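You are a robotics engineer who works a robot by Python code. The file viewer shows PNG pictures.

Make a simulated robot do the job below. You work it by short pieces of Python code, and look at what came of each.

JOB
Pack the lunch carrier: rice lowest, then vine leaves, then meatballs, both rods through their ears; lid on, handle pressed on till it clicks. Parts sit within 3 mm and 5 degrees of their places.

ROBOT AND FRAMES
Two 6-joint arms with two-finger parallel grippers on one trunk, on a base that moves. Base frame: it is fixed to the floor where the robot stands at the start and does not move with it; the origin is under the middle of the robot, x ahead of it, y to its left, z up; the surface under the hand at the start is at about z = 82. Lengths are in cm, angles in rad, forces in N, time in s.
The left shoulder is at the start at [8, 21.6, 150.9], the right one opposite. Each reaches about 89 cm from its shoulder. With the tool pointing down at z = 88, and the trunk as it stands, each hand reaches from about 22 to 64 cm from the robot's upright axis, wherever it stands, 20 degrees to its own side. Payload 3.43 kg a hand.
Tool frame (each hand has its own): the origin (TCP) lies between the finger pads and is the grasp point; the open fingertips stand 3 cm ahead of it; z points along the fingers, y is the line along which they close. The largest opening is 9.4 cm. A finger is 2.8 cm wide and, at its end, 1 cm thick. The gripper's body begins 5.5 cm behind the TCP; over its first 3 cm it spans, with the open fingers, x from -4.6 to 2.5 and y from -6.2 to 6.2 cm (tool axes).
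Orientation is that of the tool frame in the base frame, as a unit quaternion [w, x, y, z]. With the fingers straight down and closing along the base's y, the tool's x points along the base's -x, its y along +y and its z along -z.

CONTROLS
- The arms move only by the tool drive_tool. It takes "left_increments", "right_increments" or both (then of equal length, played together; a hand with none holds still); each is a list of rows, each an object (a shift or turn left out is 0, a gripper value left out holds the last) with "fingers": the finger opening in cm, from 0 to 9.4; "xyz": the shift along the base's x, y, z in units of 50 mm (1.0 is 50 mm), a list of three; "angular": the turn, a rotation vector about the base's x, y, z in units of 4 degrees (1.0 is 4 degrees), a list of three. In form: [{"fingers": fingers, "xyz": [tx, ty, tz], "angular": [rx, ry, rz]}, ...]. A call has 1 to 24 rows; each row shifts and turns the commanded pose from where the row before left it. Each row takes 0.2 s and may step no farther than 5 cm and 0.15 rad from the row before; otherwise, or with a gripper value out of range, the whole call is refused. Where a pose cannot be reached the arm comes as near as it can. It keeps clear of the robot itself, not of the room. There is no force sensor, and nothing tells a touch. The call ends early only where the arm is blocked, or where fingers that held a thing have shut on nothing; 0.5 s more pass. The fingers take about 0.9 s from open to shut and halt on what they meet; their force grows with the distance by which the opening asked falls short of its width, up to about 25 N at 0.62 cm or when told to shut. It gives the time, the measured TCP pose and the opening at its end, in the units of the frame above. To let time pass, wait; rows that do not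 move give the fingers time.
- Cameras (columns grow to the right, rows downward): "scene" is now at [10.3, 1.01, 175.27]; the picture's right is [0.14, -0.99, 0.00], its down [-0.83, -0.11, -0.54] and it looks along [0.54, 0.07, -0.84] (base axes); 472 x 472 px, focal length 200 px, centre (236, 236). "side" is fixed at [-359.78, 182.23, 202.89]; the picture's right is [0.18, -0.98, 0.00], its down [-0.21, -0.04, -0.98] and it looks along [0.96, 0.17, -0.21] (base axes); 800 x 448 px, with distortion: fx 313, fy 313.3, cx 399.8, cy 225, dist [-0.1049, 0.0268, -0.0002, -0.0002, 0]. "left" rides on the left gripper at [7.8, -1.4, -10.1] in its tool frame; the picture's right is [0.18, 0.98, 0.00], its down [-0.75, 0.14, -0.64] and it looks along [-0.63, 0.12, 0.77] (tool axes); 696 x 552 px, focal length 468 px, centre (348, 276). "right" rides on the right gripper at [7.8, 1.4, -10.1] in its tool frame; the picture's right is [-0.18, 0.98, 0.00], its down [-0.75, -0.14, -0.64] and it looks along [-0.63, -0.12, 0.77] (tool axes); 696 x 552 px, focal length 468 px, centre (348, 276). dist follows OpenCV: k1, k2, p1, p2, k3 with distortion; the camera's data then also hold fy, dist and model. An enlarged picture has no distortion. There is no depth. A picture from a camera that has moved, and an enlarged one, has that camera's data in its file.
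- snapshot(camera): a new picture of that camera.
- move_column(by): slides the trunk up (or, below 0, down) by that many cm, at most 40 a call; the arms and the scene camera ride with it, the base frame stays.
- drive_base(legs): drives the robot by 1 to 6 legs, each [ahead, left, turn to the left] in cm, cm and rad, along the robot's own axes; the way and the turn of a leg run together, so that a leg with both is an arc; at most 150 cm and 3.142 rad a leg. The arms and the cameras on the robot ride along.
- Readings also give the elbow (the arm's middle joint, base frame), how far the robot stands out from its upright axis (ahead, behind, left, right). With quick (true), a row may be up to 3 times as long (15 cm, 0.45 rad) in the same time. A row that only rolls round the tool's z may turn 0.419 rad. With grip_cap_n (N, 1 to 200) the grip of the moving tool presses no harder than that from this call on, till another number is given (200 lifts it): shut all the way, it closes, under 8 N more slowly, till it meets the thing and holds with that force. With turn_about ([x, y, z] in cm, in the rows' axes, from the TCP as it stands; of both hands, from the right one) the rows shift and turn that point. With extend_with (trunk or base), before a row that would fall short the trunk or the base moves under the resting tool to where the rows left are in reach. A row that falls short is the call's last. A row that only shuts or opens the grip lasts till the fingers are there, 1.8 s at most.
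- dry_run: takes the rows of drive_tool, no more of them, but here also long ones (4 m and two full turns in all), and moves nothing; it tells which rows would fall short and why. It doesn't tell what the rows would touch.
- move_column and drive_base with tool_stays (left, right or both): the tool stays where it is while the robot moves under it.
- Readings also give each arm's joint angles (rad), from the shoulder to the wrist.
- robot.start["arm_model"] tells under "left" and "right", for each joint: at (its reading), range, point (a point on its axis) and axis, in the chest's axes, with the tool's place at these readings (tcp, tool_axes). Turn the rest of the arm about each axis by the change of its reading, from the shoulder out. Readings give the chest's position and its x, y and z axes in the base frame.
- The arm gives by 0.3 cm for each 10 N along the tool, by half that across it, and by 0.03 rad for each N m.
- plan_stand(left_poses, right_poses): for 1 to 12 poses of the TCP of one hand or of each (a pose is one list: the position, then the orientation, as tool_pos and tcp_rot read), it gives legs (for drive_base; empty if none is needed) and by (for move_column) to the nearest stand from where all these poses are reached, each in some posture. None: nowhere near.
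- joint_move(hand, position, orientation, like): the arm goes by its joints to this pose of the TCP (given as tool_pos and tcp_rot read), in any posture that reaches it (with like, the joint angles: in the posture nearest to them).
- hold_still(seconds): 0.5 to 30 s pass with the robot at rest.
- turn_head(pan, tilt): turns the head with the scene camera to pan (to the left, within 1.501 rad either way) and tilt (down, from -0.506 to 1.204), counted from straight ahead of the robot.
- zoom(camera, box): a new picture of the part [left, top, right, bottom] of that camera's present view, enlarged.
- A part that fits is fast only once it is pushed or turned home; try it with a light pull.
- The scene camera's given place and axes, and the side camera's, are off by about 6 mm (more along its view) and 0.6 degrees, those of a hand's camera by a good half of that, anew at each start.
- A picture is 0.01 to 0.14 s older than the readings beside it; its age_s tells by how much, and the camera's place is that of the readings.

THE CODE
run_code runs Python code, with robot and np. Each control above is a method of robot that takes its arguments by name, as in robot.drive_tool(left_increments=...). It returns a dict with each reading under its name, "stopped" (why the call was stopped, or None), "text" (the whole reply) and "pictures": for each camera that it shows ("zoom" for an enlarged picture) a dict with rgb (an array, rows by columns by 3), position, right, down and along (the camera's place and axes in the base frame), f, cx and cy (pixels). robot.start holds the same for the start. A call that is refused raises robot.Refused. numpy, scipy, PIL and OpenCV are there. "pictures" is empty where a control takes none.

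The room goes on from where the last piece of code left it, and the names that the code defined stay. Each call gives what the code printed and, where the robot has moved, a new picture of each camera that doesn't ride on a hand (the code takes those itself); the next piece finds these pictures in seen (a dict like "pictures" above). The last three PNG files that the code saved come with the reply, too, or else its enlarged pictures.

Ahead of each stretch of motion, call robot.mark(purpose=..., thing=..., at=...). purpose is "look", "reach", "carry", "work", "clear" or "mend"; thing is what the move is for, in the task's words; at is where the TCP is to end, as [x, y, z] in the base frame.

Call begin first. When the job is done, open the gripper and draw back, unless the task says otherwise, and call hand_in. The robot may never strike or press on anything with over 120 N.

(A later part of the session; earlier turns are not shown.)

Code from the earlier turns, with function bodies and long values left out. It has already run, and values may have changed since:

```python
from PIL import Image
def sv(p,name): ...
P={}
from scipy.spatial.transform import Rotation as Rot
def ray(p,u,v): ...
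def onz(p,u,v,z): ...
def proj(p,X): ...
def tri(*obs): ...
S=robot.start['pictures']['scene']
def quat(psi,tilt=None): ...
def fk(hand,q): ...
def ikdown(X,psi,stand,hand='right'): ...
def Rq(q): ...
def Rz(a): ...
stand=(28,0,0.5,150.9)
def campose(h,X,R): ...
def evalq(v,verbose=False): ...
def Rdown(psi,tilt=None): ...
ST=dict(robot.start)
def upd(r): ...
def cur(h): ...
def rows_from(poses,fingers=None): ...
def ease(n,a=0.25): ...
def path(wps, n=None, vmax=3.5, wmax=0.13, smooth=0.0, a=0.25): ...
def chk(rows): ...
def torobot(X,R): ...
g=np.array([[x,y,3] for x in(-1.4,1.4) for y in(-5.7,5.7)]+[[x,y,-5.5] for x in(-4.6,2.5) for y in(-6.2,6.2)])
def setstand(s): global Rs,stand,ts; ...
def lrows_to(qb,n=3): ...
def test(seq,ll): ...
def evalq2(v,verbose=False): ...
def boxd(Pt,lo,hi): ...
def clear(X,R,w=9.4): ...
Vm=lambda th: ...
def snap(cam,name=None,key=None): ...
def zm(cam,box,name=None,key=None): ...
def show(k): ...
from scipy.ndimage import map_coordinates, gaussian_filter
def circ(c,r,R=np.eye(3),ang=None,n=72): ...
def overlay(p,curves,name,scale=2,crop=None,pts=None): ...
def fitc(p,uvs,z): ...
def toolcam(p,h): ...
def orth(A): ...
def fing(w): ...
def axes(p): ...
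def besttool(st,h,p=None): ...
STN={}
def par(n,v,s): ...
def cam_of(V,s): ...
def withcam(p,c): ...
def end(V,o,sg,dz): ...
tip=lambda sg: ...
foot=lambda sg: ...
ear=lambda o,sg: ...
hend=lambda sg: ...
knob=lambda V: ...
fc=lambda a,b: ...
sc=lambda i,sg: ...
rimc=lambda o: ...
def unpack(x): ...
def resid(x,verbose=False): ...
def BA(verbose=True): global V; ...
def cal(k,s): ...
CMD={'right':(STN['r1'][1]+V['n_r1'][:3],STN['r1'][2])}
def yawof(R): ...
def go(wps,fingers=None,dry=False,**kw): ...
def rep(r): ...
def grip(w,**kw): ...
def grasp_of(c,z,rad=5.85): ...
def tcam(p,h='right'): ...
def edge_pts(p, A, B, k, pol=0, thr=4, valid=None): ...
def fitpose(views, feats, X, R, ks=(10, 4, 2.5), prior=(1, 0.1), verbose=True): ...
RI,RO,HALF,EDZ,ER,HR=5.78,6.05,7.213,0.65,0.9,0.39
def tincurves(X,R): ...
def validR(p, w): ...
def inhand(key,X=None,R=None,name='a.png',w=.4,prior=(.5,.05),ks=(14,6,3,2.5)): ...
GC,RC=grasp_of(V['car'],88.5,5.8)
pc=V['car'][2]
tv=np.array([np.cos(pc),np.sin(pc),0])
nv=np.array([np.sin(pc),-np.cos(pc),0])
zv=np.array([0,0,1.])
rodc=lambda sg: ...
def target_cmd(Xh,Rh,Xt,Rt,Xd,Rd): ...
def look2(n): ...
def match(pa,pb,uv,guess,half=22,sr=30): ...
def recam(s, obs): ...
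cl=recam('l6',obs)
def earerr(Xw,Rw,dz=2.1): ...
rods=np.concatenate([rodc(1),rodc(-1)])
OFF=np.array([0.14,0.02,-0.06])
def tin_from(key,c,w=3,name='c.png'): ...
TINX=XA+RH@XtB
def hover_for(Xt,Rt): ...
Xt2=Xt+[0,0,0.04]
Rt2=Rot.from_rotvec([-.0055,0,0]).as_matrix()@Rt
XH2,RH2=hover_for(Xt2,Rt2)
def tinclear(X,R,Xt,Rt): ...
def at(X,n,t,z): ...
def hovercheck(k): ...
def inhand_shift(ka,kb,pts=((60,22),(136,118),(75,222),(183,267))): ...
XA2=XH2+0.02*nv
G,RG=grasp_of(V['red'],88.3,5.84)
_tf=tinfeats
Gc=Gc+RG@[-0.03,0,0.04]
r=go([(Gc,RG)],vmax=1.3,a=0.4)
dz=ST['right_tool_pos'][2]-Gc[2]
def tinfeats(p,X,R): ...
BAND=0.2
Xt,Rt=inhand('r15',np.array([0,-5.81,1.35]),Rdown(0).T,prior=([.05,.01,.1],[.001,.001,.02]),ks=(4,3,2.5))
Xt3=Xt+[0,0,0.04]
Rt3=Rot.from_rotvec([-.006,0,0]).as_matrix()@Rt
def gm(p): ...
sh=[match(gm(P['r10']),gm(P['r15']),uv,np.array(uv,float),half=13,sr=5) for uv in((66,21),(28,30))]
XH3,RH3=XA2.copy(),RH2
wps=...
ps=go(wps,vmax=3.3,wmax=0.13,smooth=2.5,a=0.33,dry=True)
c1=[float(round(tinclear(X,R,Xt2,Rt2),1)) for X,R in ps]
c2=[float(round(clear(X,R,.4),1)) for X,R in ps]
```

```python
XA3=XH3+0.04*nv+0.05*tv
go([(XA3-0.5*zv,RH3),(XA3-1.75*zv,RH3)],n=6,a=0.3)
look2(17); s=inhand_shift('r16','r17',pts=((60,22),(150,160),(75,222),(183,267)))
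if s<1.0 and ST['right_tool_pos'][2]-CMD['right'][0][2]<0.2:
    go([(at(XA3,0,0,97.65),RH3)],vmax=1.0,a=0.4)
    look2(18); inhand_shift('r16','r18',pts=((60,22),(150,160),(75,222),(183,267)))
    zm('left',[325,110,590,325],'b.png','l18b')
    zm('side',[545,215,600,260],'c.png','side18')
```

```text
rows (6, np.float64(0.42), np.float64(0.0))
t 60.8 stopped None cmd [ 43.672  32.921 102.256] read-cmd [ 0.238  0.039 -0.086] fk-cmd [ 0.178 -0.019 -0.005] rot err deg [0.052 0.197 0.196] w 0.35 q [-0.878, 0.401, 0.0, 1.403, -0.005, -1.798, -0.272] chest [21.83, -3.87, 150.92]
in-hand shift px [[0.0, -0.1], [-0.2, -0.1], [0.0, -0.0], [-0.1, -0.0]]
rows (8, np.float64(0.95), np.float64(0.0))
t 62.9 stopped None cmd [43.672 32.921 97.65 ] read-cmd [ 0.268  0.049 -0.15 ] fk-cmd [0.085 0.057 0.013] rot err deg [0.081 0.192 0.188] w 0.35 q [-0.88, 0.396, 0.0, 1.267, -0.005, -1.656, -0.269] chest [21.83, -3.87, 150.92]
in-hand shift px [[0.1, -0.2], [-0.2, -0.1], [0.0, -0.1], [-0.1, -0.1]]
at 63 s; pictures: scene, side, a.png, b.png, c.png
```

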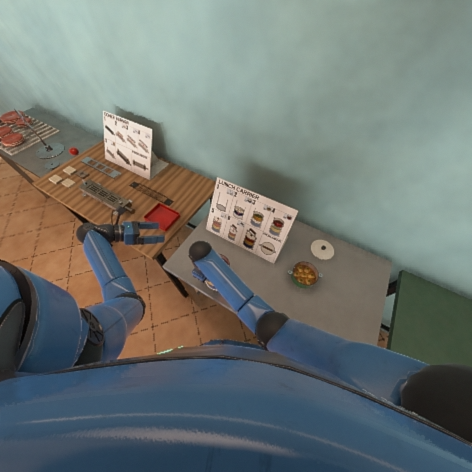

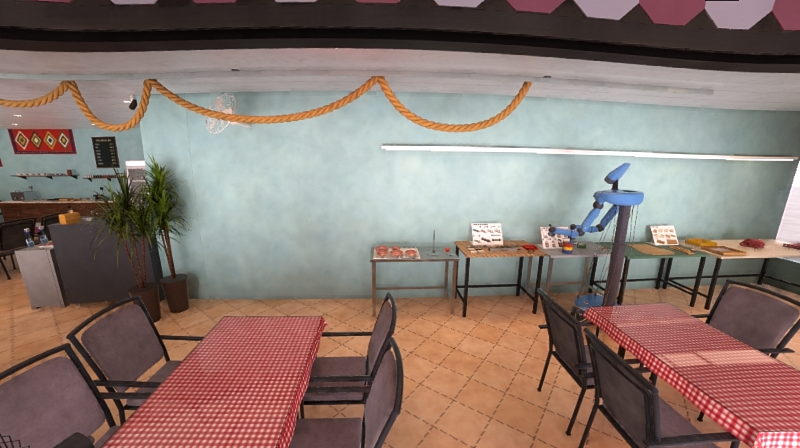

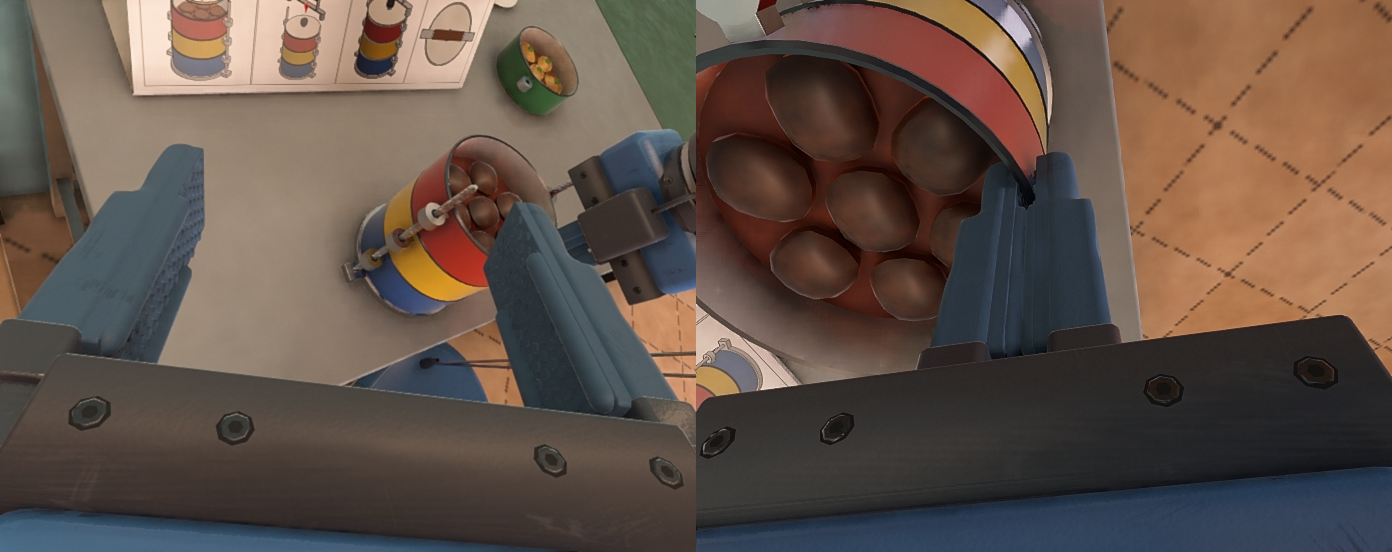

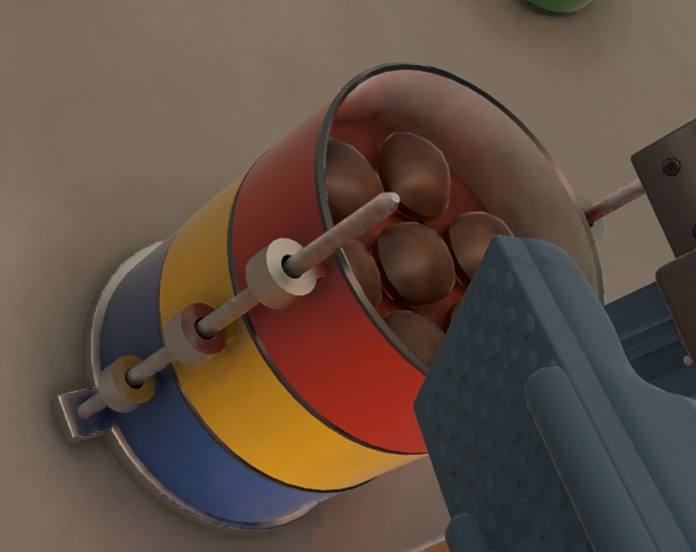

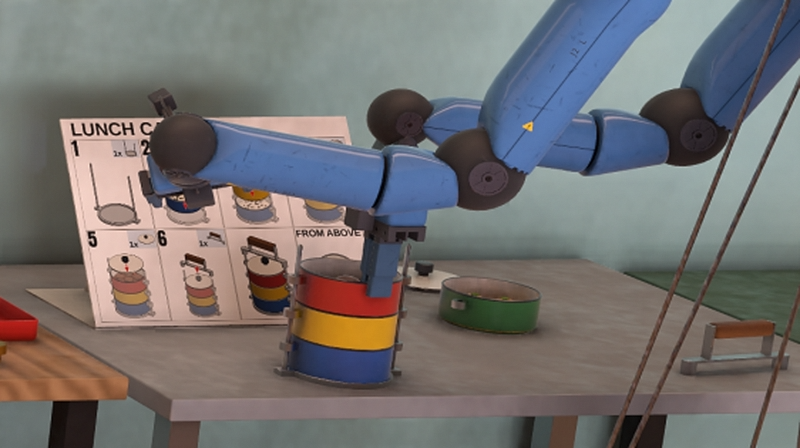

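```python
zm('side',[570,232,606,258],'a.png','side19')
zm('scene',[300,228,345,273],'b.png','s19lid')
q=cal('l1','l1'); Rb_=Rz(0.639)
for z_ in(20,25,30,35):
    X=onz(q,424,362,z_); print('anchor',z_,X,Rb_.T@(X-[21.7,-4,0]),proj(P['side3'],Rb_.T@(X-[21.7,-4,0])))
# cables as planes from the start side view and the left view, in the robot frame
def plane(p,a,b,R=np.eye(3),t=np.zeros(3)):
    o,d1=ray(p,*a);_,d2=ray(p,*b); n=R.T@np.cross(d1,d2); n/=np.linalg.norm(n); return n,n@(R.T@(o-t))
for la,lb in(((440,362),(696,353)),((440,364),(696,376))):
  for sa,sb in(((291,290),(367,0)),((293,290),(385,85))):
    n1,d1=plane(q,la,lb,Rb_,np.array([21.7,-4,0])); n2,d2=plane(P['side3'],sa,sb)
    print(np.linalg.solve([n1,n2,[0,0,1]],[d1,d2,82]),np.linalg.solve([n1,n2,[0,0,1]],[d1,d2,145]))
```

```text
anchor 20 [ 44.502 -13.504  20.   ] [ 12.635 -21.228  20.   ] [[400.215 358.565]]
anchor 25 [44.01  -9.648 25.   ] [ 14.54  -17.839  25.   ] [[388.397 341.354]]
anchor 30 [43.518 -5.791 30.   ] [ 16.445 -14.45   30.   ] [[376.666 324.271]]
anchor 35 [43.026 -1.934 35.   ] [ 18.351 -11.061  35.   ] [[365.021 307.313]]
[23.579  5.78  82.   ] [ 11.618   5.499 145.   ]
[19.331  0.72  82.   ] [  2.36   -5.528 145.   ]
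[22.275  6.421 82.   ] [  6.888   7.822 145.   ]
[17.682  1.64  82.   ] [ -3.04   -2.513 145.   ]
at 63 s; pictures: a.png, b.png
```

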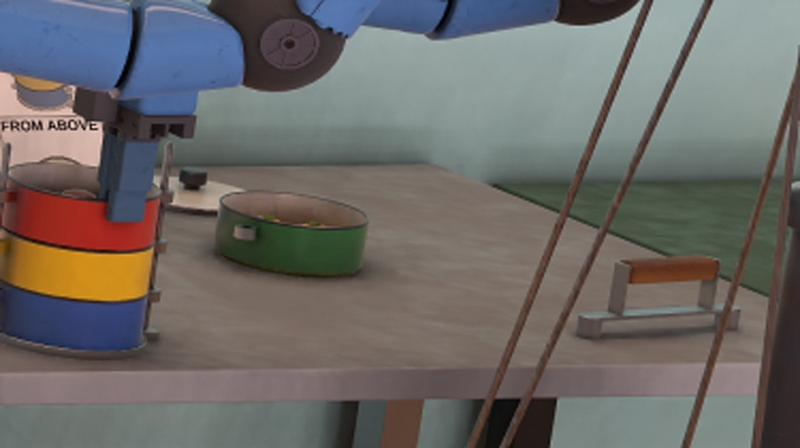

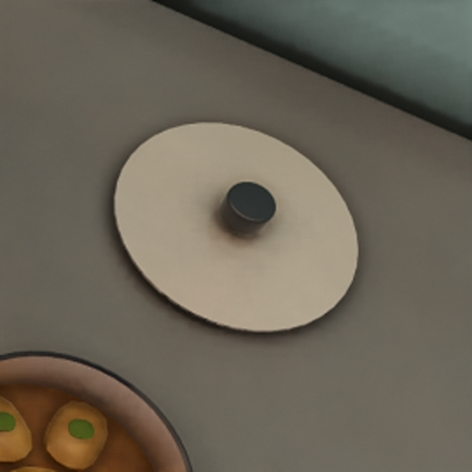

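```python
print('wood corner',tri((S,108,288),(P['side2'],94,325)))
print('grey corner',tri((P['sfloor'],40,190),(P['side2'],127,342)))
Xl,Rl=STN['l18'][1:]; print((g@Rl.T+Xl))
STN['s19']=('scene',P['s19lid']['position'],axes(P['s19lid']))
q=cal('s19lid','s19')
for z_ in(82.3,82.7,83): print(z_,fitc(q,[(114,203),(209,122),(358,248),(262,332)],z_))
for z_ in(84,84.5,85,85.5): print('knob',z_,fitc(q,[(226,198),(246,182),(276,207),(256,224)],z_))
q=cal('r1','r1'); print(fitc(q,[(200,317),(225,326),(247,344),(258,363)],82.7))
q=P['side19']
for X in [(99.3,6.5,82),(99.3,6.5,85),(58.8,-11.9,82),(58.8,-11.9,84.3),(61.4,-18.6,89)]: print(X,proj(q,np.array(X,float)))
print(proj(q,tip(-1)(V)))
```

```text
wood corner (array([32.633, 64.57 , 84.741]), [0.87, 0.87])
grey corner (array([33.234, 59.048, 82.068]), [0.5, 0.5])
[[ 41.715  61.241 105.14 ]
 [ 38.846  50.796 108.694]
 [ 43.137  61.658 107.516]
 [ 40.268  51.213 111.07 ]
 [ 33.213  64.382 105.905]
 [ 30.092  53.021 109.771]
 [ 36.818  65.441 111.929]
 [ 33.698  54.08  115.795]]
82.3 (array([99.391,  6.468]), np.float64(6.083), 0.021)
82.7 (array([99.091,  6.453]), np.float64(6.057), 0.021)
83 (array([98.866,  6.442]), np.float64(6.038), 0.021)
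knob 84 (array([99.73 ,  6.485]), np.float64(1.221), 0.006)
knob 84.5 (array([99.346,  6.466]), np.float64(1.215), 0.006)
knob 85 (array([98.962,  6.447]), np.float64(1.208), 0.006)
knob 85.5 (array([98.578,  6.429]), np.float64(1.201), 0.006)
(array([99.065,  6.336]), np.float64(5.926), 0.038)
(99.3, 6.5, 82) [[192.996 216.824]]
(99.3, 6.5, 85) [[196.792 187.16 ]]
(58.8, -11.9, 82) [[594.851 351.944]]
(58.8, -11.9, 84.3) [[598.569 326.951]]
(61.4, -18.6, 89) [[675.887 271.131]]
[[175.023 159.468]]
at 63 s; pictures: none, as the robot has not moved
```

```python
up=at(XA3,0,-1,104.5)
robot.mark(purpose='clear',thing='meatballs tin',at=up.tolist())
grip(2.6)
go([(at(XA3,0,0,101.5),RC),(up,RC)],vmax=2.4,smooth=1.5,a=0.35)
RL=Rdown(21.5,[0,-6,0]); print(RL[:,2])
KN=np.array([99.1,6.45,83.4])   # fingertip centre
GL=KN-3*RL[:,2]+[0.07,0.03,0]
LK=GL-OFF+17.2*zv
wps=[(np.array([53,25.5,104.5]),Rdown(85,[0,-2,0])),(np.array([75,11,103.8]),Rdown(50,[0,-5,0])),(LK,RL)]
ps=go(wps,vmax=4.5,smooth=6,a=0.3,dry=True); c_=[float(round(clear(X,R,5),1)) for X,R in ps]; print(c_)
assert RL[0,2]>0 and min(c_)>1.3
robot.mark(purpose='reach',thing='lid',at=GL.tolist())
go(wps,fingers=5.0,vmax=4.5,smooth=6,a=0.3)
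look2(20)
zm('left',[325,110,610,325],'b.png','l20b')
zm('right',[200,0,460,206],'c.png','r20z')
```

```text
t 63.6 stopped None cmd [43.672 32.921 97.65 ] read-cmd [ 0.198  0.099 -0.08 ] fk-cmd [ 0.081  0.08  -0.046] rot err deg [0.024 0.193 0.246] w 2.57 q [-0.88, 0.398, 0.0, 1.262, -0.005, -1.655, -0.271] chest [21.82, -3.87, 150.92]
rows (5, np.float64(2.14), np.float64(0.005))
t 65.0 stopped None cmd [ 43.884  31.944 104.5  ] read-cmd [ 0.096 -0.094 -0.03 ] fk-cmd [ 0.142 -0.018  0.043] rot err deg [0.061 0.039 0.158] w 2.57 q [-0.871, 0.387, 0.0, 1.497, 0.0, -1.883, -0.278] chest [21.81, -3.89, 150.92]
[ 0.097  0.038 -0.995]
rows (20, np.float64(4.4), np.float64(0.105))
every row is in reach
[5.2, 4.9, 3.9, 2.6, 1.7, 2.6, 1.7, 4.5, 8.8, 13.2, 17.7, 22.0, 26.0, 29.7, 33.7, 36.2, 38.4, 40.2, 41.5, 42.4, 42.6]
rows (20, np.float64(4.4), np.float64(0.105))
t 70.1 stopped None cmd [ 98.738   6.345 103.644] read-cmd [ 0.122  0.015 -0.254] fk-cmd [ 0.108  0.191 -0.033] rot err deg [0.37  0.037 0.288] w 4.95 q [0.262, 0.787, 0.0, 0.775, 0.007, -1.456, -0.003] chest [21.83, -3.9, 150.92]
at 70 s; pictures: scene, side, a.png, b.png, c.png
```

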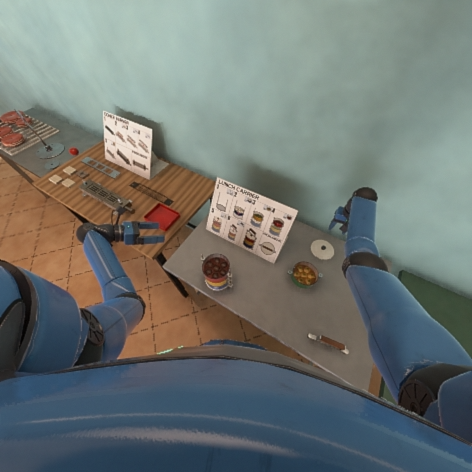

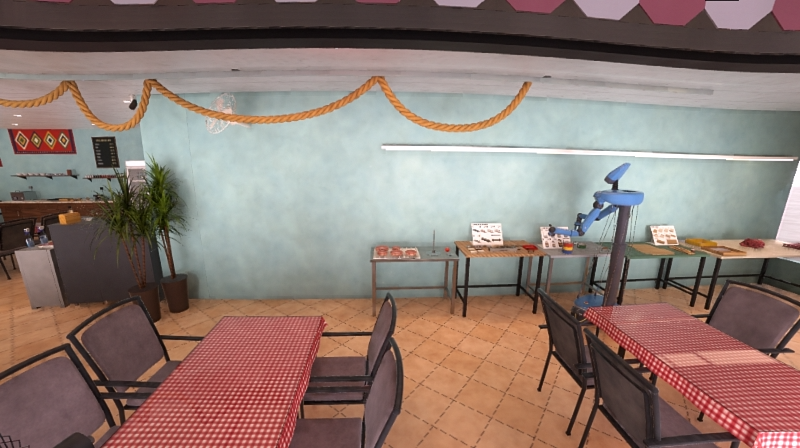

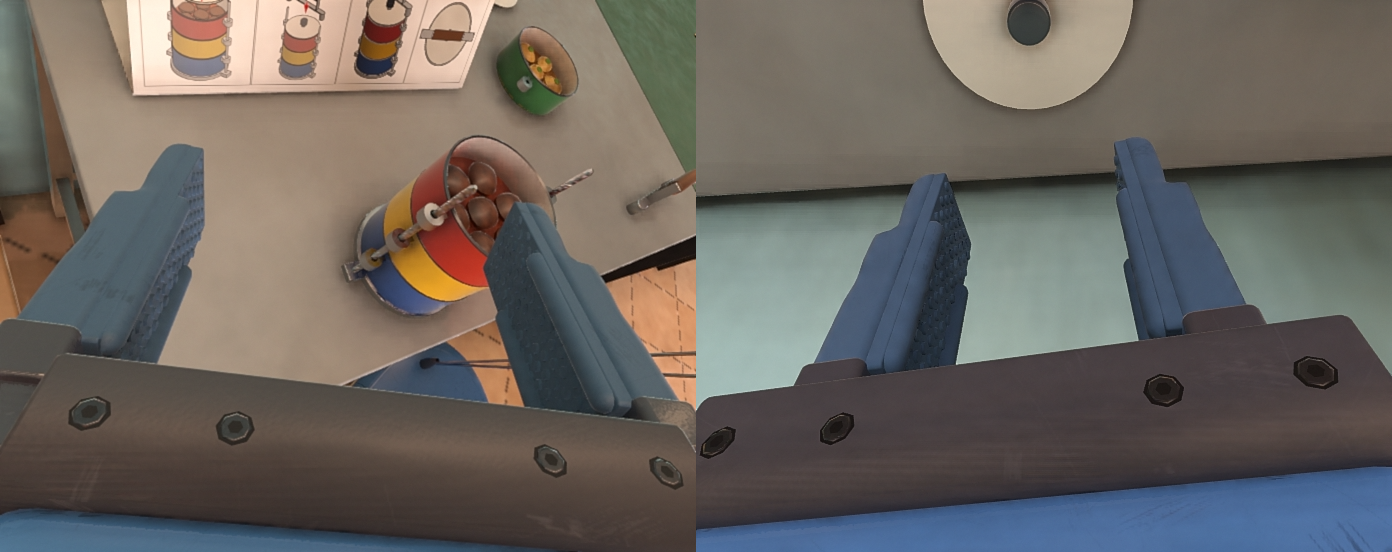

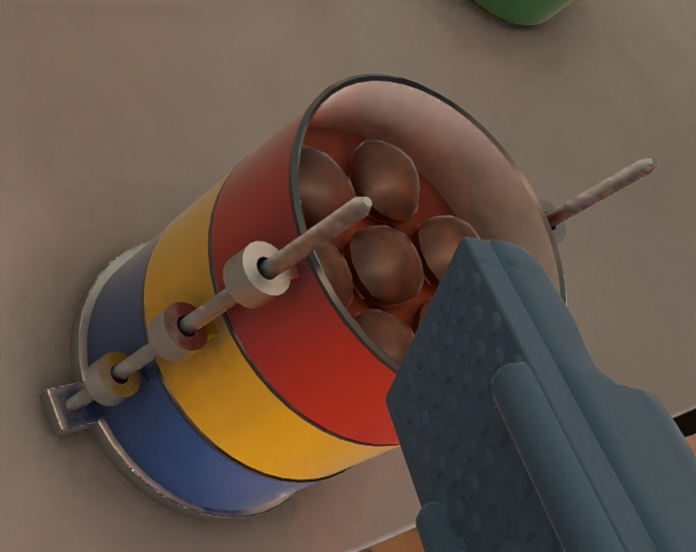

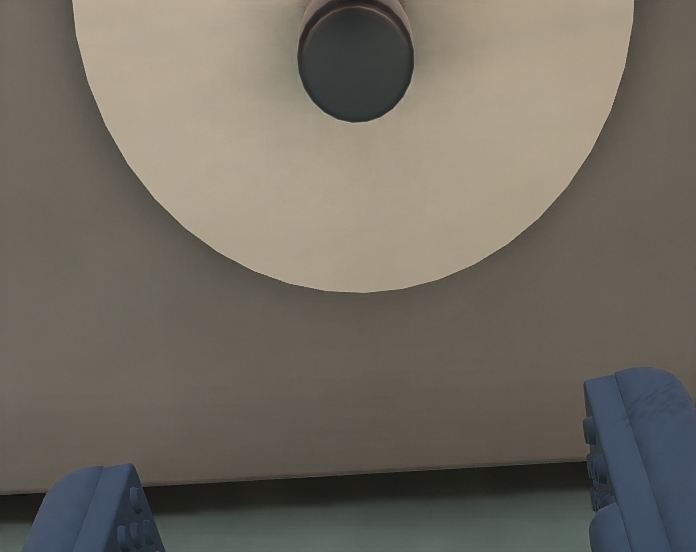

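```python
zm('scene',[190,240,250,300],None,'s20base'); zm('scene',[298,315,358,375],None,'s20han'); zm('left',[445,130,610,260],None,'l20t'); zm('left',[580,140,696,232],None,'l20h')
q=cal('r20z','r20')
lidpts=[(73,10),(87,80),(128,166),(217,251),(290,283),(365,293),(440,279),(510,243),(591,150),(625,66),(633,10)]
for z_ in(82.5,82.7,82.9): print(z_,fitc(q,lidpts,z_))
for z_ in(84.5,84.8,85.1): print('knob',z_,fitc(q,[(298,60),(414,60),(357,123),(314,104),(399,103)],z_))
r=upd(robot.move_column(by=-15)); CMD['right']=(CMD['right'][0]-15*zv,CMD['right'][1]); rep(r); print(r['left_tool_pos'])
look2(21)
zm('right',[130,20,570,370],'b.png','r21z')
zm('side',[545,215,600,260],'c.png')
```

```text
82.5 (array([99.024,  6.421]), np.float64(6.075), 0.014)
82.7 (array([98.967,  6.41 ]), np.float64(6.034), 0.014)
82.9 (array([98.91,  6.4 ]), np.float64(5.994), 0.014)
knob 84.5 (array([99.09 ,  6.441]), np.float64(1.204), 0.005)
knob 84.8 (array([98.998,  6.423]), np.float64(1.191), 0.005)
knob 85.1 (array([98.905,  6.406]), np.float64(1.178), 0.005)
t 72.5 stopped None cmd [98.738  6.345 88.644] read-cmd [ 0.112  0.095 -0.094] fk-cmd [ 0.04  -0.169 -0.199] rot err deg [0.322 0.01  0.231] w 4.95 q [0.264, 0.787, 0.0, 0.778, 0.005, -1.459, -0.003] chest [21.68, -4.12, 135.64]
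[38.51, 57.3, 94.57]
at 72 s; pictures: scene, side, a.png, b.png, c.png
```

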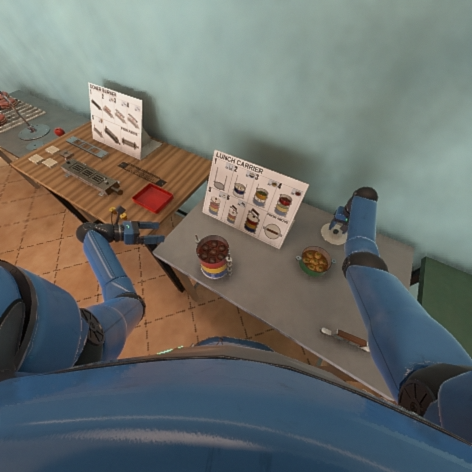

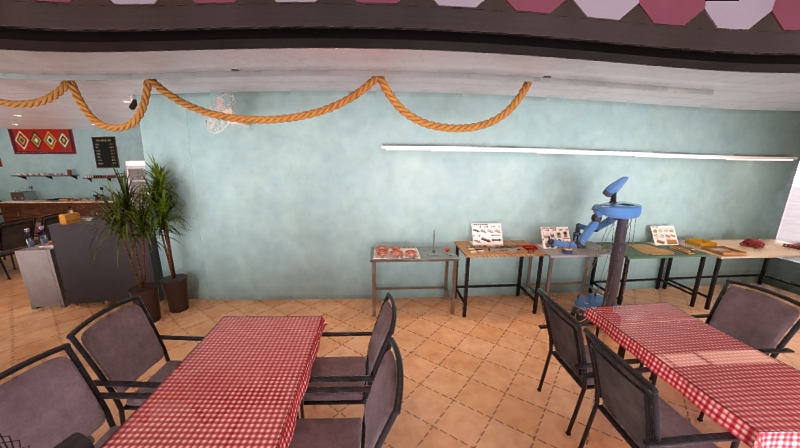

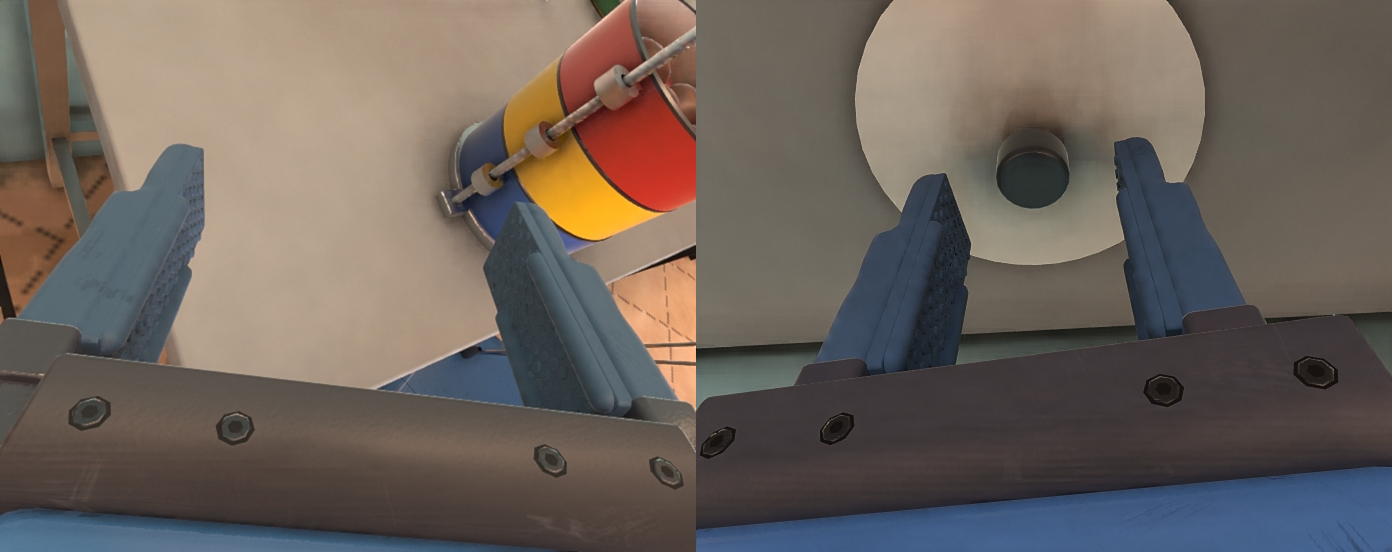

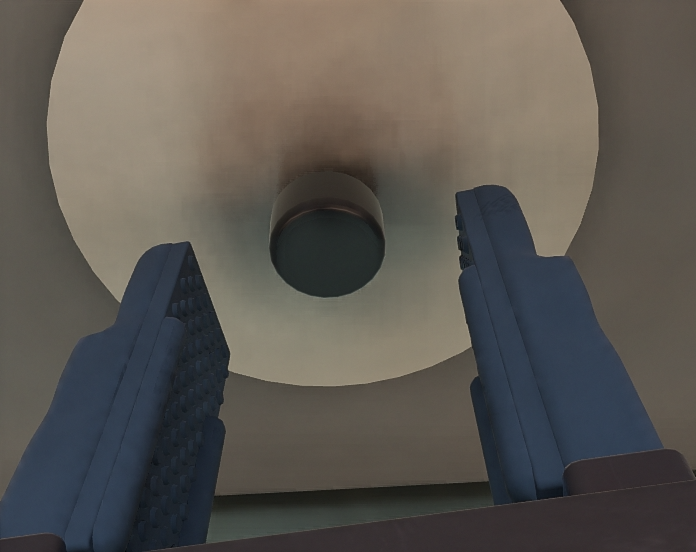

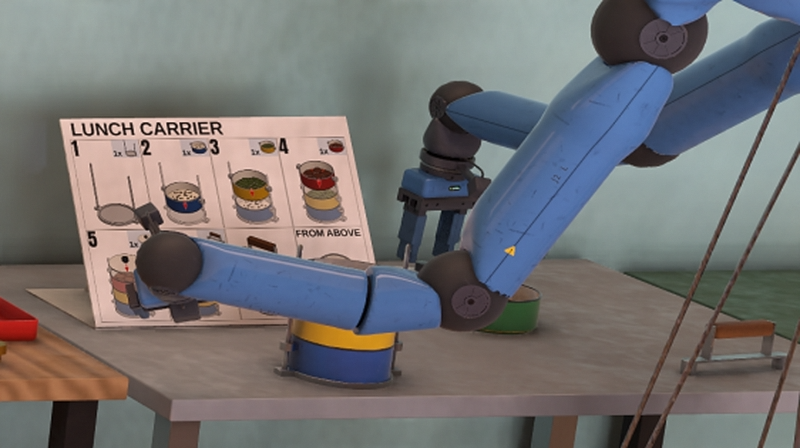

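```python
zm('scene',[312,305,378,371],None,'s21han'); zm('left',[420,0,696,260],'b.png','l21z')
q=cal('r21z','r21')
lp=[(47,128),(51,73),(65,12),(56,200),(92,271),(240,372),(328,387),(415,374),(465,351),(582,228),(599,130),(592,65),(567,10)]
for z_ in(82.5,82.6,82.7,82.8): print(z_,fitc(q,lp,z_))
for z_ in(84.4,84.6,84.8): print('knob',z_,fitc(q,[(270,250),(385,248),(328,297),(286,282),(370,281)],z_))
for z_ in(82.7,83,83.3): print('knob low',z_,fitc(q,[(280,195),(295,178),(325,170),(355,178),(373,193)],z_))
Xh,Rh=STN['r21'][1:]; print(Xh,Xh+3*Rh[:,2])
```

```text
82.5 (array([99.03 ,  6.342]), np.float64(6.157), 0.053)
82.6 (array([98.973,  6.331]), np.float64(6.116), 0.053)
82.7 (array([98.916,  6.32 ]), np.float64(6.076), 0.052)
82.8 (array([98.859,  6.309]), np.float64(6.035), 0.052)
knob 84.4 (array([99.257,  6.391]), np.float64(1.226), 0.001)
knob 84.6 (array([99.124,  6.365]), np.float64(1.208), 0.001)
knob 84.8 (array([98.991,  6.339]), np.float64(1.189), 0.001)
knob low 82.7 (array([99.523,  6.436]), np.float64(1.231), 0.014)
knob low 83 (array([99.34,  6.4 ]), np.float64(1.207), 0.014)
knob low 83.3 (array([99.158,  6.365]), np.float64(1.182), 0.013)
[98.86   6.351 88.512] [99.151  6.485 85.529]
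at 72 s; pictures: b.png
```

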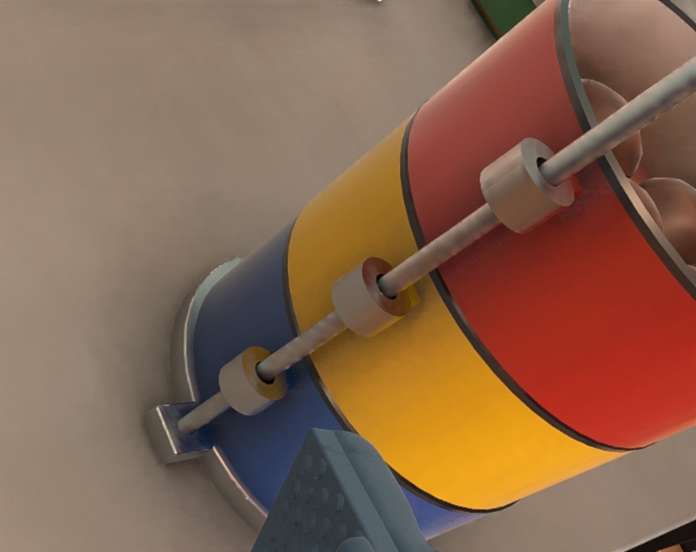

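```python
GLc=CMD['right'][0]+[-0.15,-0.12,-1.93]
r=go([(GLc,RL)],n=4,a=0.4)
assert r['stopped'] is None and ST['right_tool_pos'][2]-GLc[2]<0.15
grip(0)
look2(22)
def lidfeats(p,X,R): return [(circ([0,0,0],6.05,n=140),circ([0,0,0],5.9,n=140),0,1)]
def lid_inhand(key,X,R,prior,name='b.png'):
    p=tcam(P[key]); X,R,M=fitpose([(p,validR(p,ST['right_width']))],lidfeats,X,R,prior=prior,ks=(7,4,2.5))
    print('lid in tool',X,'axis',R[:,2]); overlay(p,[circ(X,6.05,R,n=100)],name,scale=1); return X,R
Xh,Rh=STN['r22'][1:]
Xl,Rl=lid_inhand('r22',Rh.T@(np.array([98.93,6.33,82.72])-Xh),Rh.T,(.3,.002))
```

```text
rows (4, np.float64(0.72), np.float64(0.0))
t 73.6 stopped None cmd [98.588  6.225 86.714] read-cmd [ 0.062  0.065 -0.174] fk-cmd [ 0.014 -0.134 -0.238] rot err deg [0.364 0.033 0.246] w 4.95 q [0.265, 0.792, 0.0, 0.707, 0.007, -1.393, -0.005] chest [21.7, -4.1, 135.63]
t 74.6 stopped None cmd [98.588  6.225 86.714] read-cmd [ 0.032  0.035 -0.204] fk-cmd [ 0.024 -0.139 -0.22 ] rot err deg [0.297 0.085 0.244] w 2.3 q [0.265, 0.791, 0.0, 0.71, 0.007, -1.395, -0.005] chest [21.73, -4.1, 135.63]
n [82] med 0.23
lid in tool [ 0.094 -0.009  3.762] axis [-0.105  0.006 -0.994]
at 75 s; pictures: scene, side, a.png, b.png
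```

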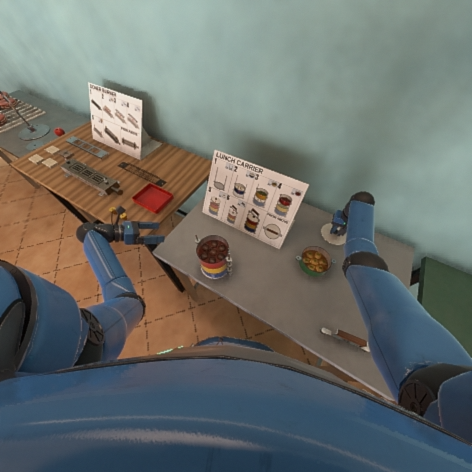

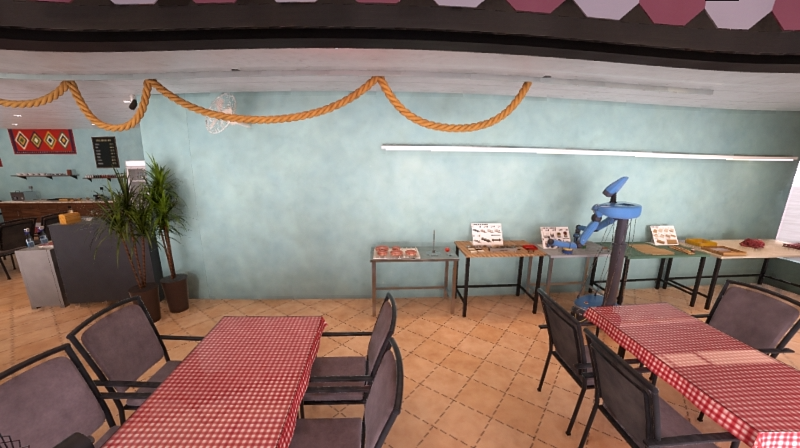

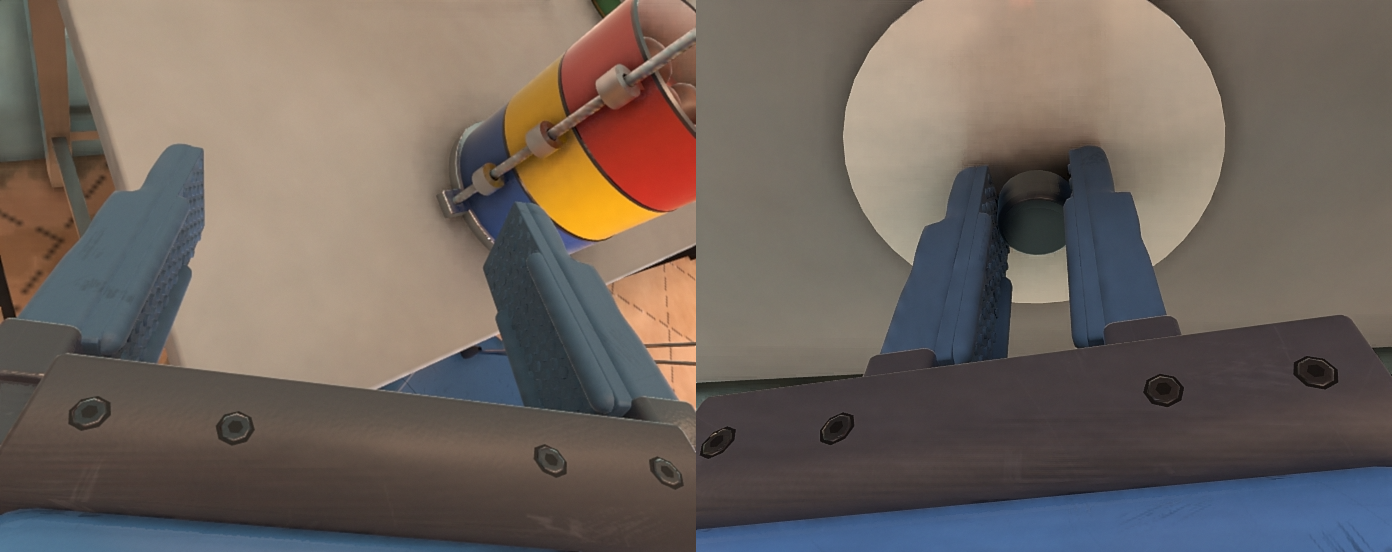

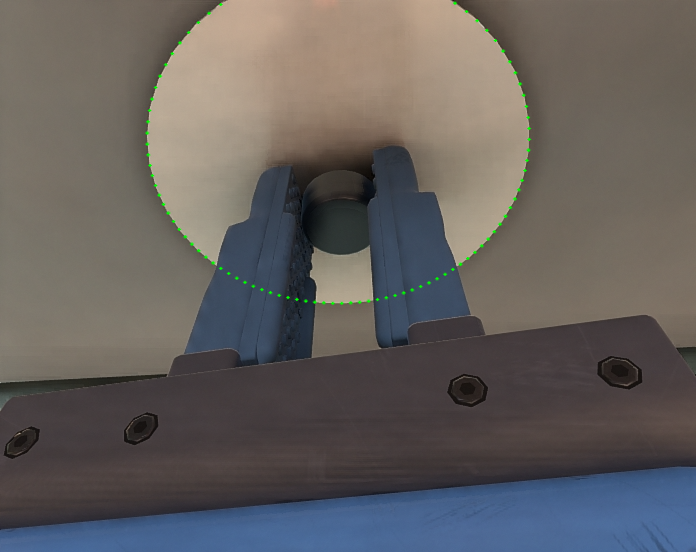

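```python
CCc=TINX+0.04*nv+0.02*tv; print(CCc)
RLc=Rz(np.radians(88-21.5))@RL
LH=np.array([CCc[0],CCc[1],97.9])-RLc@Xl
robot.mark(purpose='carry',thing='lid',at=[float(LH[0]),float(LH[1]),100.3])
r=upd(robot.move_column(by=15)); CMD['right']=(CMD['right'][0]+15*zv,CMD['right'][1]); rep(r)
look2(23); Xl2,Rl2=lid_inhand('r23',Xl,Rl,(.1,.02))
assert abs(ST['right_width']-2.3)<0.2 and np.linalg.norm(Xl2-Xl)<0.2
wps=[(np.array([76,9.5,103.5]),Rz(np.radians(25))@RL),(at(LH,7,-7,106),Rz(np.radians(60))@RL),(at(LH,0,0,106),RLc),(LH,RLc)]
ps=go(wps,n=24,vmax=4.5,smooth=3,a=0.33,dry=True)
def lidclear(X,R):
    Pt=(rods-(X+R@Xl))@(R@Rl)
    return np.hypot(np.maximum(0,np.linalg.norm(Pt[:,:2],axis=1)-6.35),np.maximum(0,np.maximum(-.75-Pt[:,2],Pt[:,2]))).min()
c_=[float(round(lidclear(X,R),1)) for X,R in ps]; print(c_)
assert min(c_)>0.65
go(wps,n=24,vmax=4.5,smooth=3,a=0.33)
look2(24); Xl2,Rl2=lid_inhand('r24',Xl,Rl,(.1,.02))
zm('left',[400,105,610,272],'c.png','l24z')
```

```text
[ 49.352  34.122 102.616]
t 77.0 stopped None cmd [ 98.588   6.225 101.714] read-cmd [ 0.112  0.025 -0.194] fk-cmd [ 0.226  0.005 -0.109] rot err deg [0.25  0.04  0.276] w 2.3 q [0.264, 0.794, 0.0, 0.702, 0.005, -1.389, -0.005] chest [21.89, -3.99, 150.82]
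n [82] med 0.22
lid in tool [ 0.097 -0.006  3.766] axis [-0.103  0.007 -0.995]
rows (24, np.float64(3.87), np.float64(0.089))
every row is in reach
[45.9, 45.6, 44.9, 43.7, 42.1, 40.0, 37.4, 34.4, 31.0, 27.4, 23.6, 19.8, 16.1, 12.4, 8.8, 5.4, 2.6, 1.6, 1.7, 1.7, 1.1, 0.9, 0.8, 0.8, 0.9]
rows (24, np.float64(3.87), np.float64(0.089))
t 82.4 stopped None cmd [ 49.332  33.823 101.651] read-cmd [0.258 0.107 0.039] fk-cmd [ 0.164 -0.054 -0.009] rot err deg [-0.    -0.051  0.141] w 2.3 q [-0.761, 0.387, 0.0, 1.405, 0.014, -1.688, -0.138] chest [21.84, -3.99, 150.82]
n [82] med 0.23
lid in tool [ 0.094 -0.005  3.773] axis [-0.102  0.007 -0.995]
at 82 s; pictures: scene, side, a.png, b.png, c.png
```

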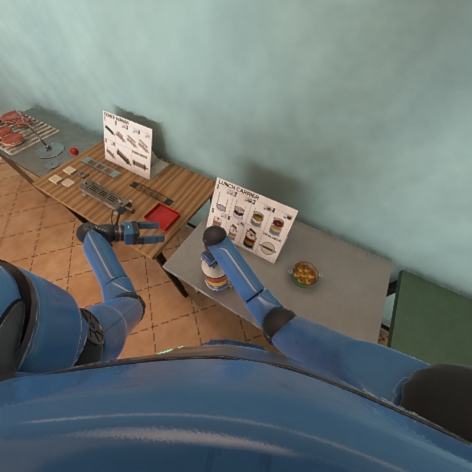

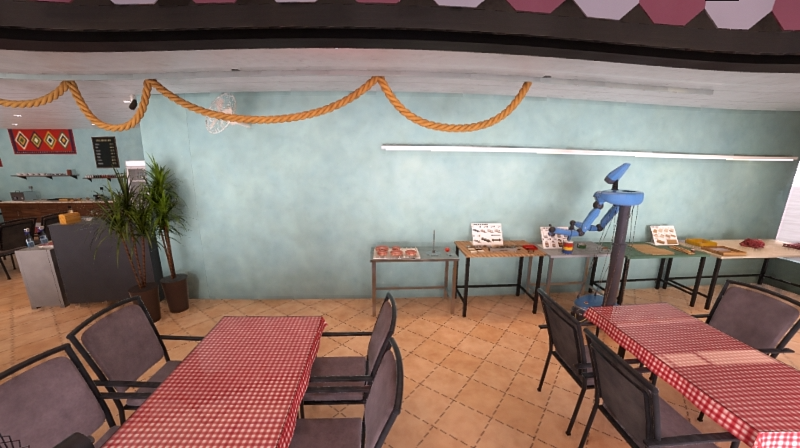

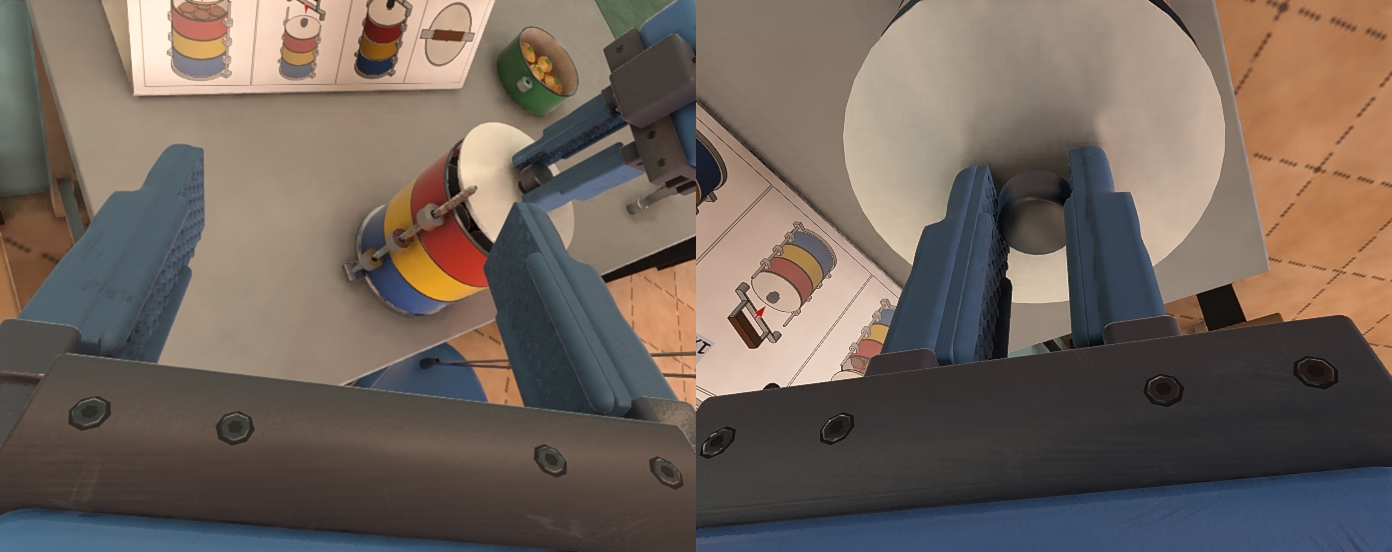

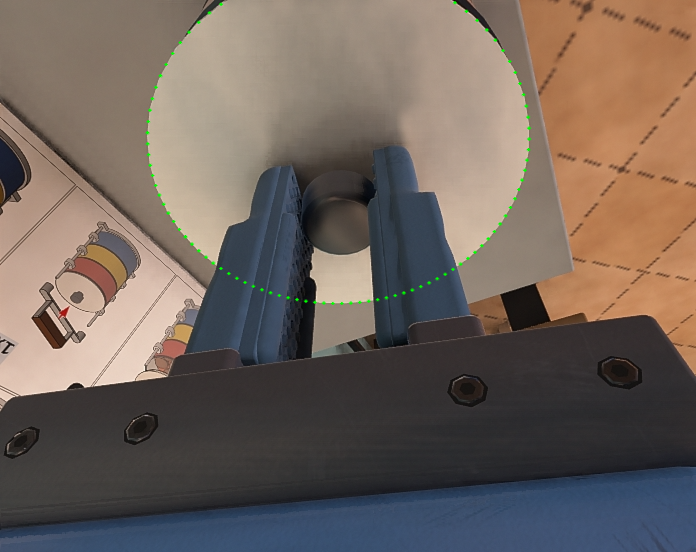

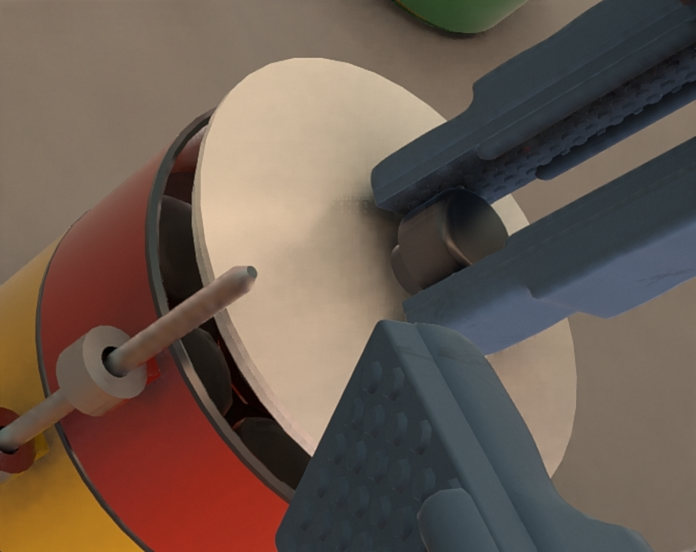

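```python
zm('right',[140,0,270,103],None,'r24a'); zm('right',[410,0,540,103],None,'r24b')
Xh,Rh=STN['r24'][1:]; LW=Xh+Rh@Xl2; print('lid world',LW)
ims=[]
for k in('r24a','r24b'):
    q=cal(k,'r24'); overlay(q,[circ(LW,6.05,Rh@Rl2,n=200),circ([LW[0],LW[1],96.27],6.05,n=200),circ([LW[0],LW[1],96.27],5.78,n=200)],'a.png',scale=1); ims.append(np.array(Image.open('a.png')))
Image.fromarray(np.hstack(ims)).save('a.png')
# left camera: the tin's rim (picture before the lid came) and the lid now
def relcam(k,s,tipuv):
    return recam(s,[(P[k],tip(1)(V),np.array(tipuv,float),.5)])
q=withcam(P['l24z'],cl); print(proj(q,tip(1)(V)))
d=np.array([251,273.])-proj(q,tip(1)(V))[0]; q['cx']+=d[0]; q['cy']+=d[1]
X,R,M=fitpose([(q,lambda a:(a[0]<430 and a[1]<120 and a[0]>215) or (a[0]>540 and 330<a[1]<470))],lidfeats,LW,np.eye(3),prior=([.3,.3,.03],.0005),ks=(5,3,1.5)); print('lid by left',X)
q0=withcam(P['l20b'],cl); d=np.array([368,202.5])-proj(q0,tip(1)(V))[0]; print(d); q0['cx']+=d[0]; q0['cy']+=d[1]
X2,R2,M=fitpose([(q0,validR(tcam(P['l20b'],'left'),9.4))],lambda p,X,R:_tf(p,X,R)[1:4],np.array([49.42,34.11,96.27]),Rz(pc),prior=([.1,.1,.2],[.0005,.0005,.01]),ks=(3,2,1.5)); print('red rim by left',X2,np.degrees(Rot.from_matrix(R2).as_euler('ZYX')))
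overlay(q,[circ(X,6.05,n=120)]+tincurves(X2,R2),'b.png',scale=2)
```

```text
lid world [49.567 34.148 97.875]
[[251.75  270.513]]
n [49] med 0.14
lid by left [49.632 33.797 97.679]
[-0.445  1.308]
n [61, 60, 32] med 0.12
red rim by left [49.263 34.287 96.264] [101.154   0.003  -0.001]
at 82 s; pictures: a.png, b.png
```

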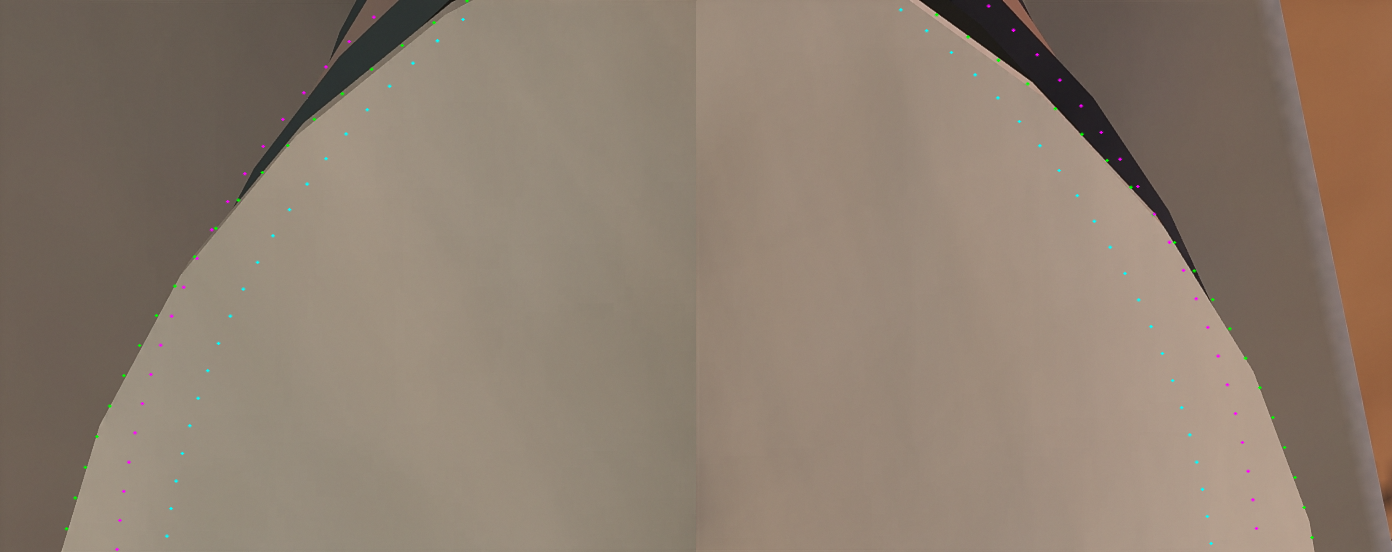

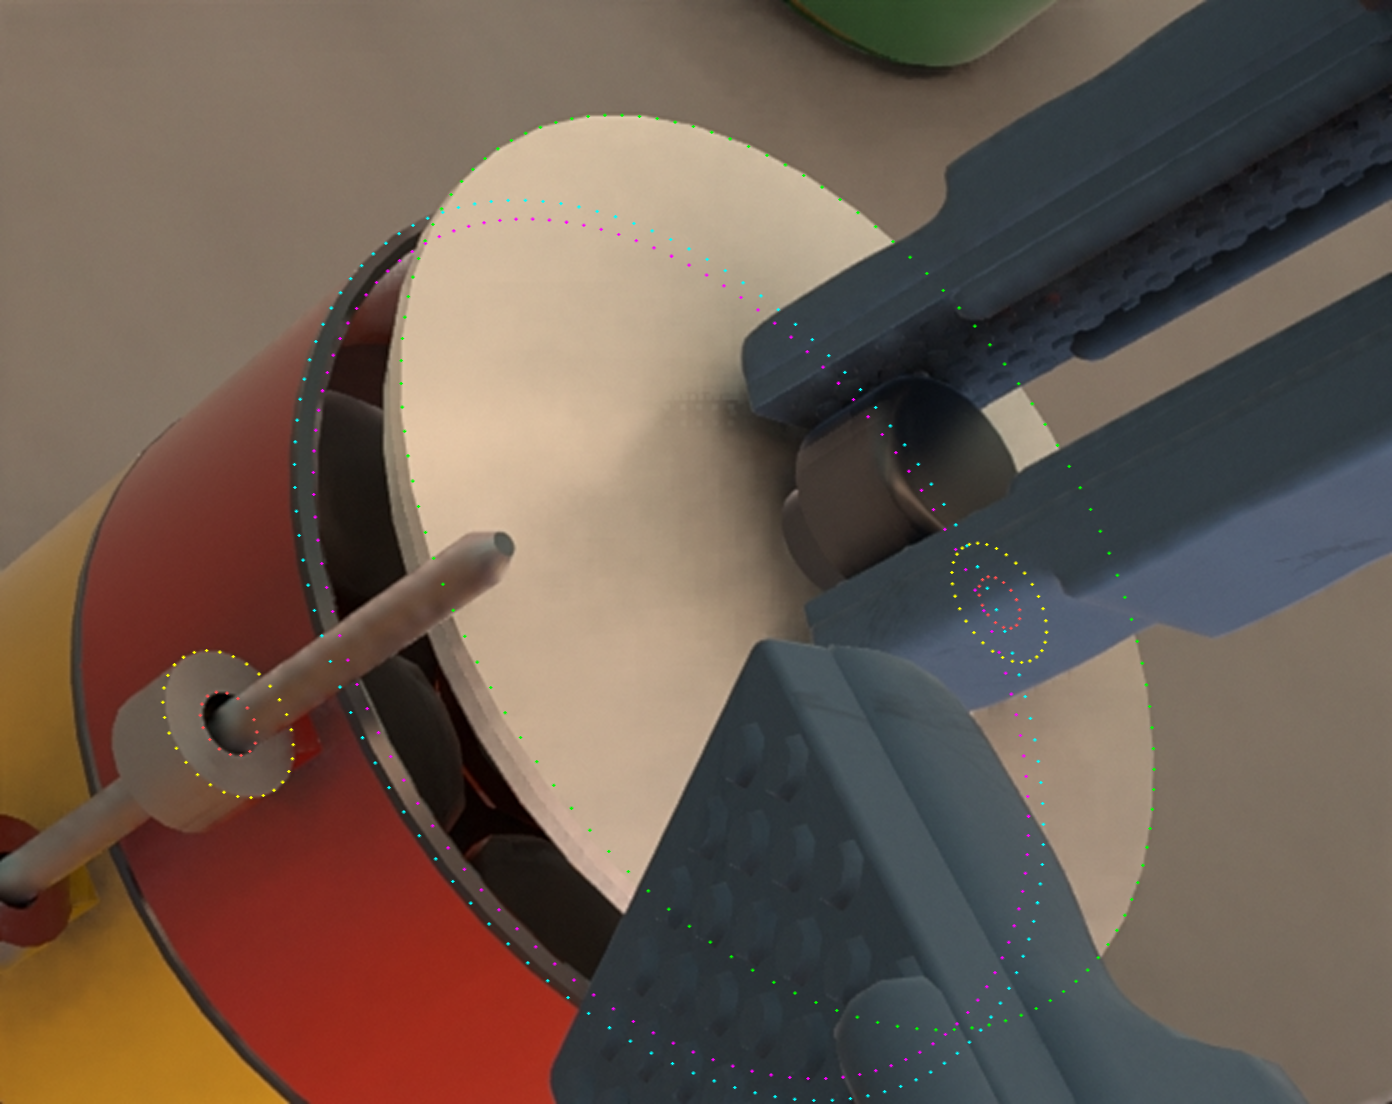

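```python
LA=LH+[-0.10,-0.02,0]
go([(LA-0.4*zv,RLc),(LA-1.42*zv,RLc)],n=5,a=0.35)
look2(25); Xl3,Rl3=lid_inhand('r25',Xl,Rl,(.1,.02))
zm('left',[400,105,610,272],'b.png','l25z')
zm('side',[560,228,596,258],'c.png','side25')
```

```text
rows (5, np.float64(0.44), np.float64(0.0))
t 83.7 stopped None cmd [ 49.232  33.803 100.231] read-cmd [ 0.168  0.057 -0.041] fk-cmd [ 0.165 -0.015  0.057] rot err deg [ 0.043 -0.098  0.086] w 2.3 q [-0.764, 0.382, 0.0, 1.37, 0.012, -1.646, -0.134] chest [21.86, -3.97, 150.83]
n [82] med 0.22
lid in tool [ 0.094 -0.003  3.772] axis [-0.105  0.007 -0.994]
at 84 s; pictures: scene, side, a.png, b.png, c.png
```

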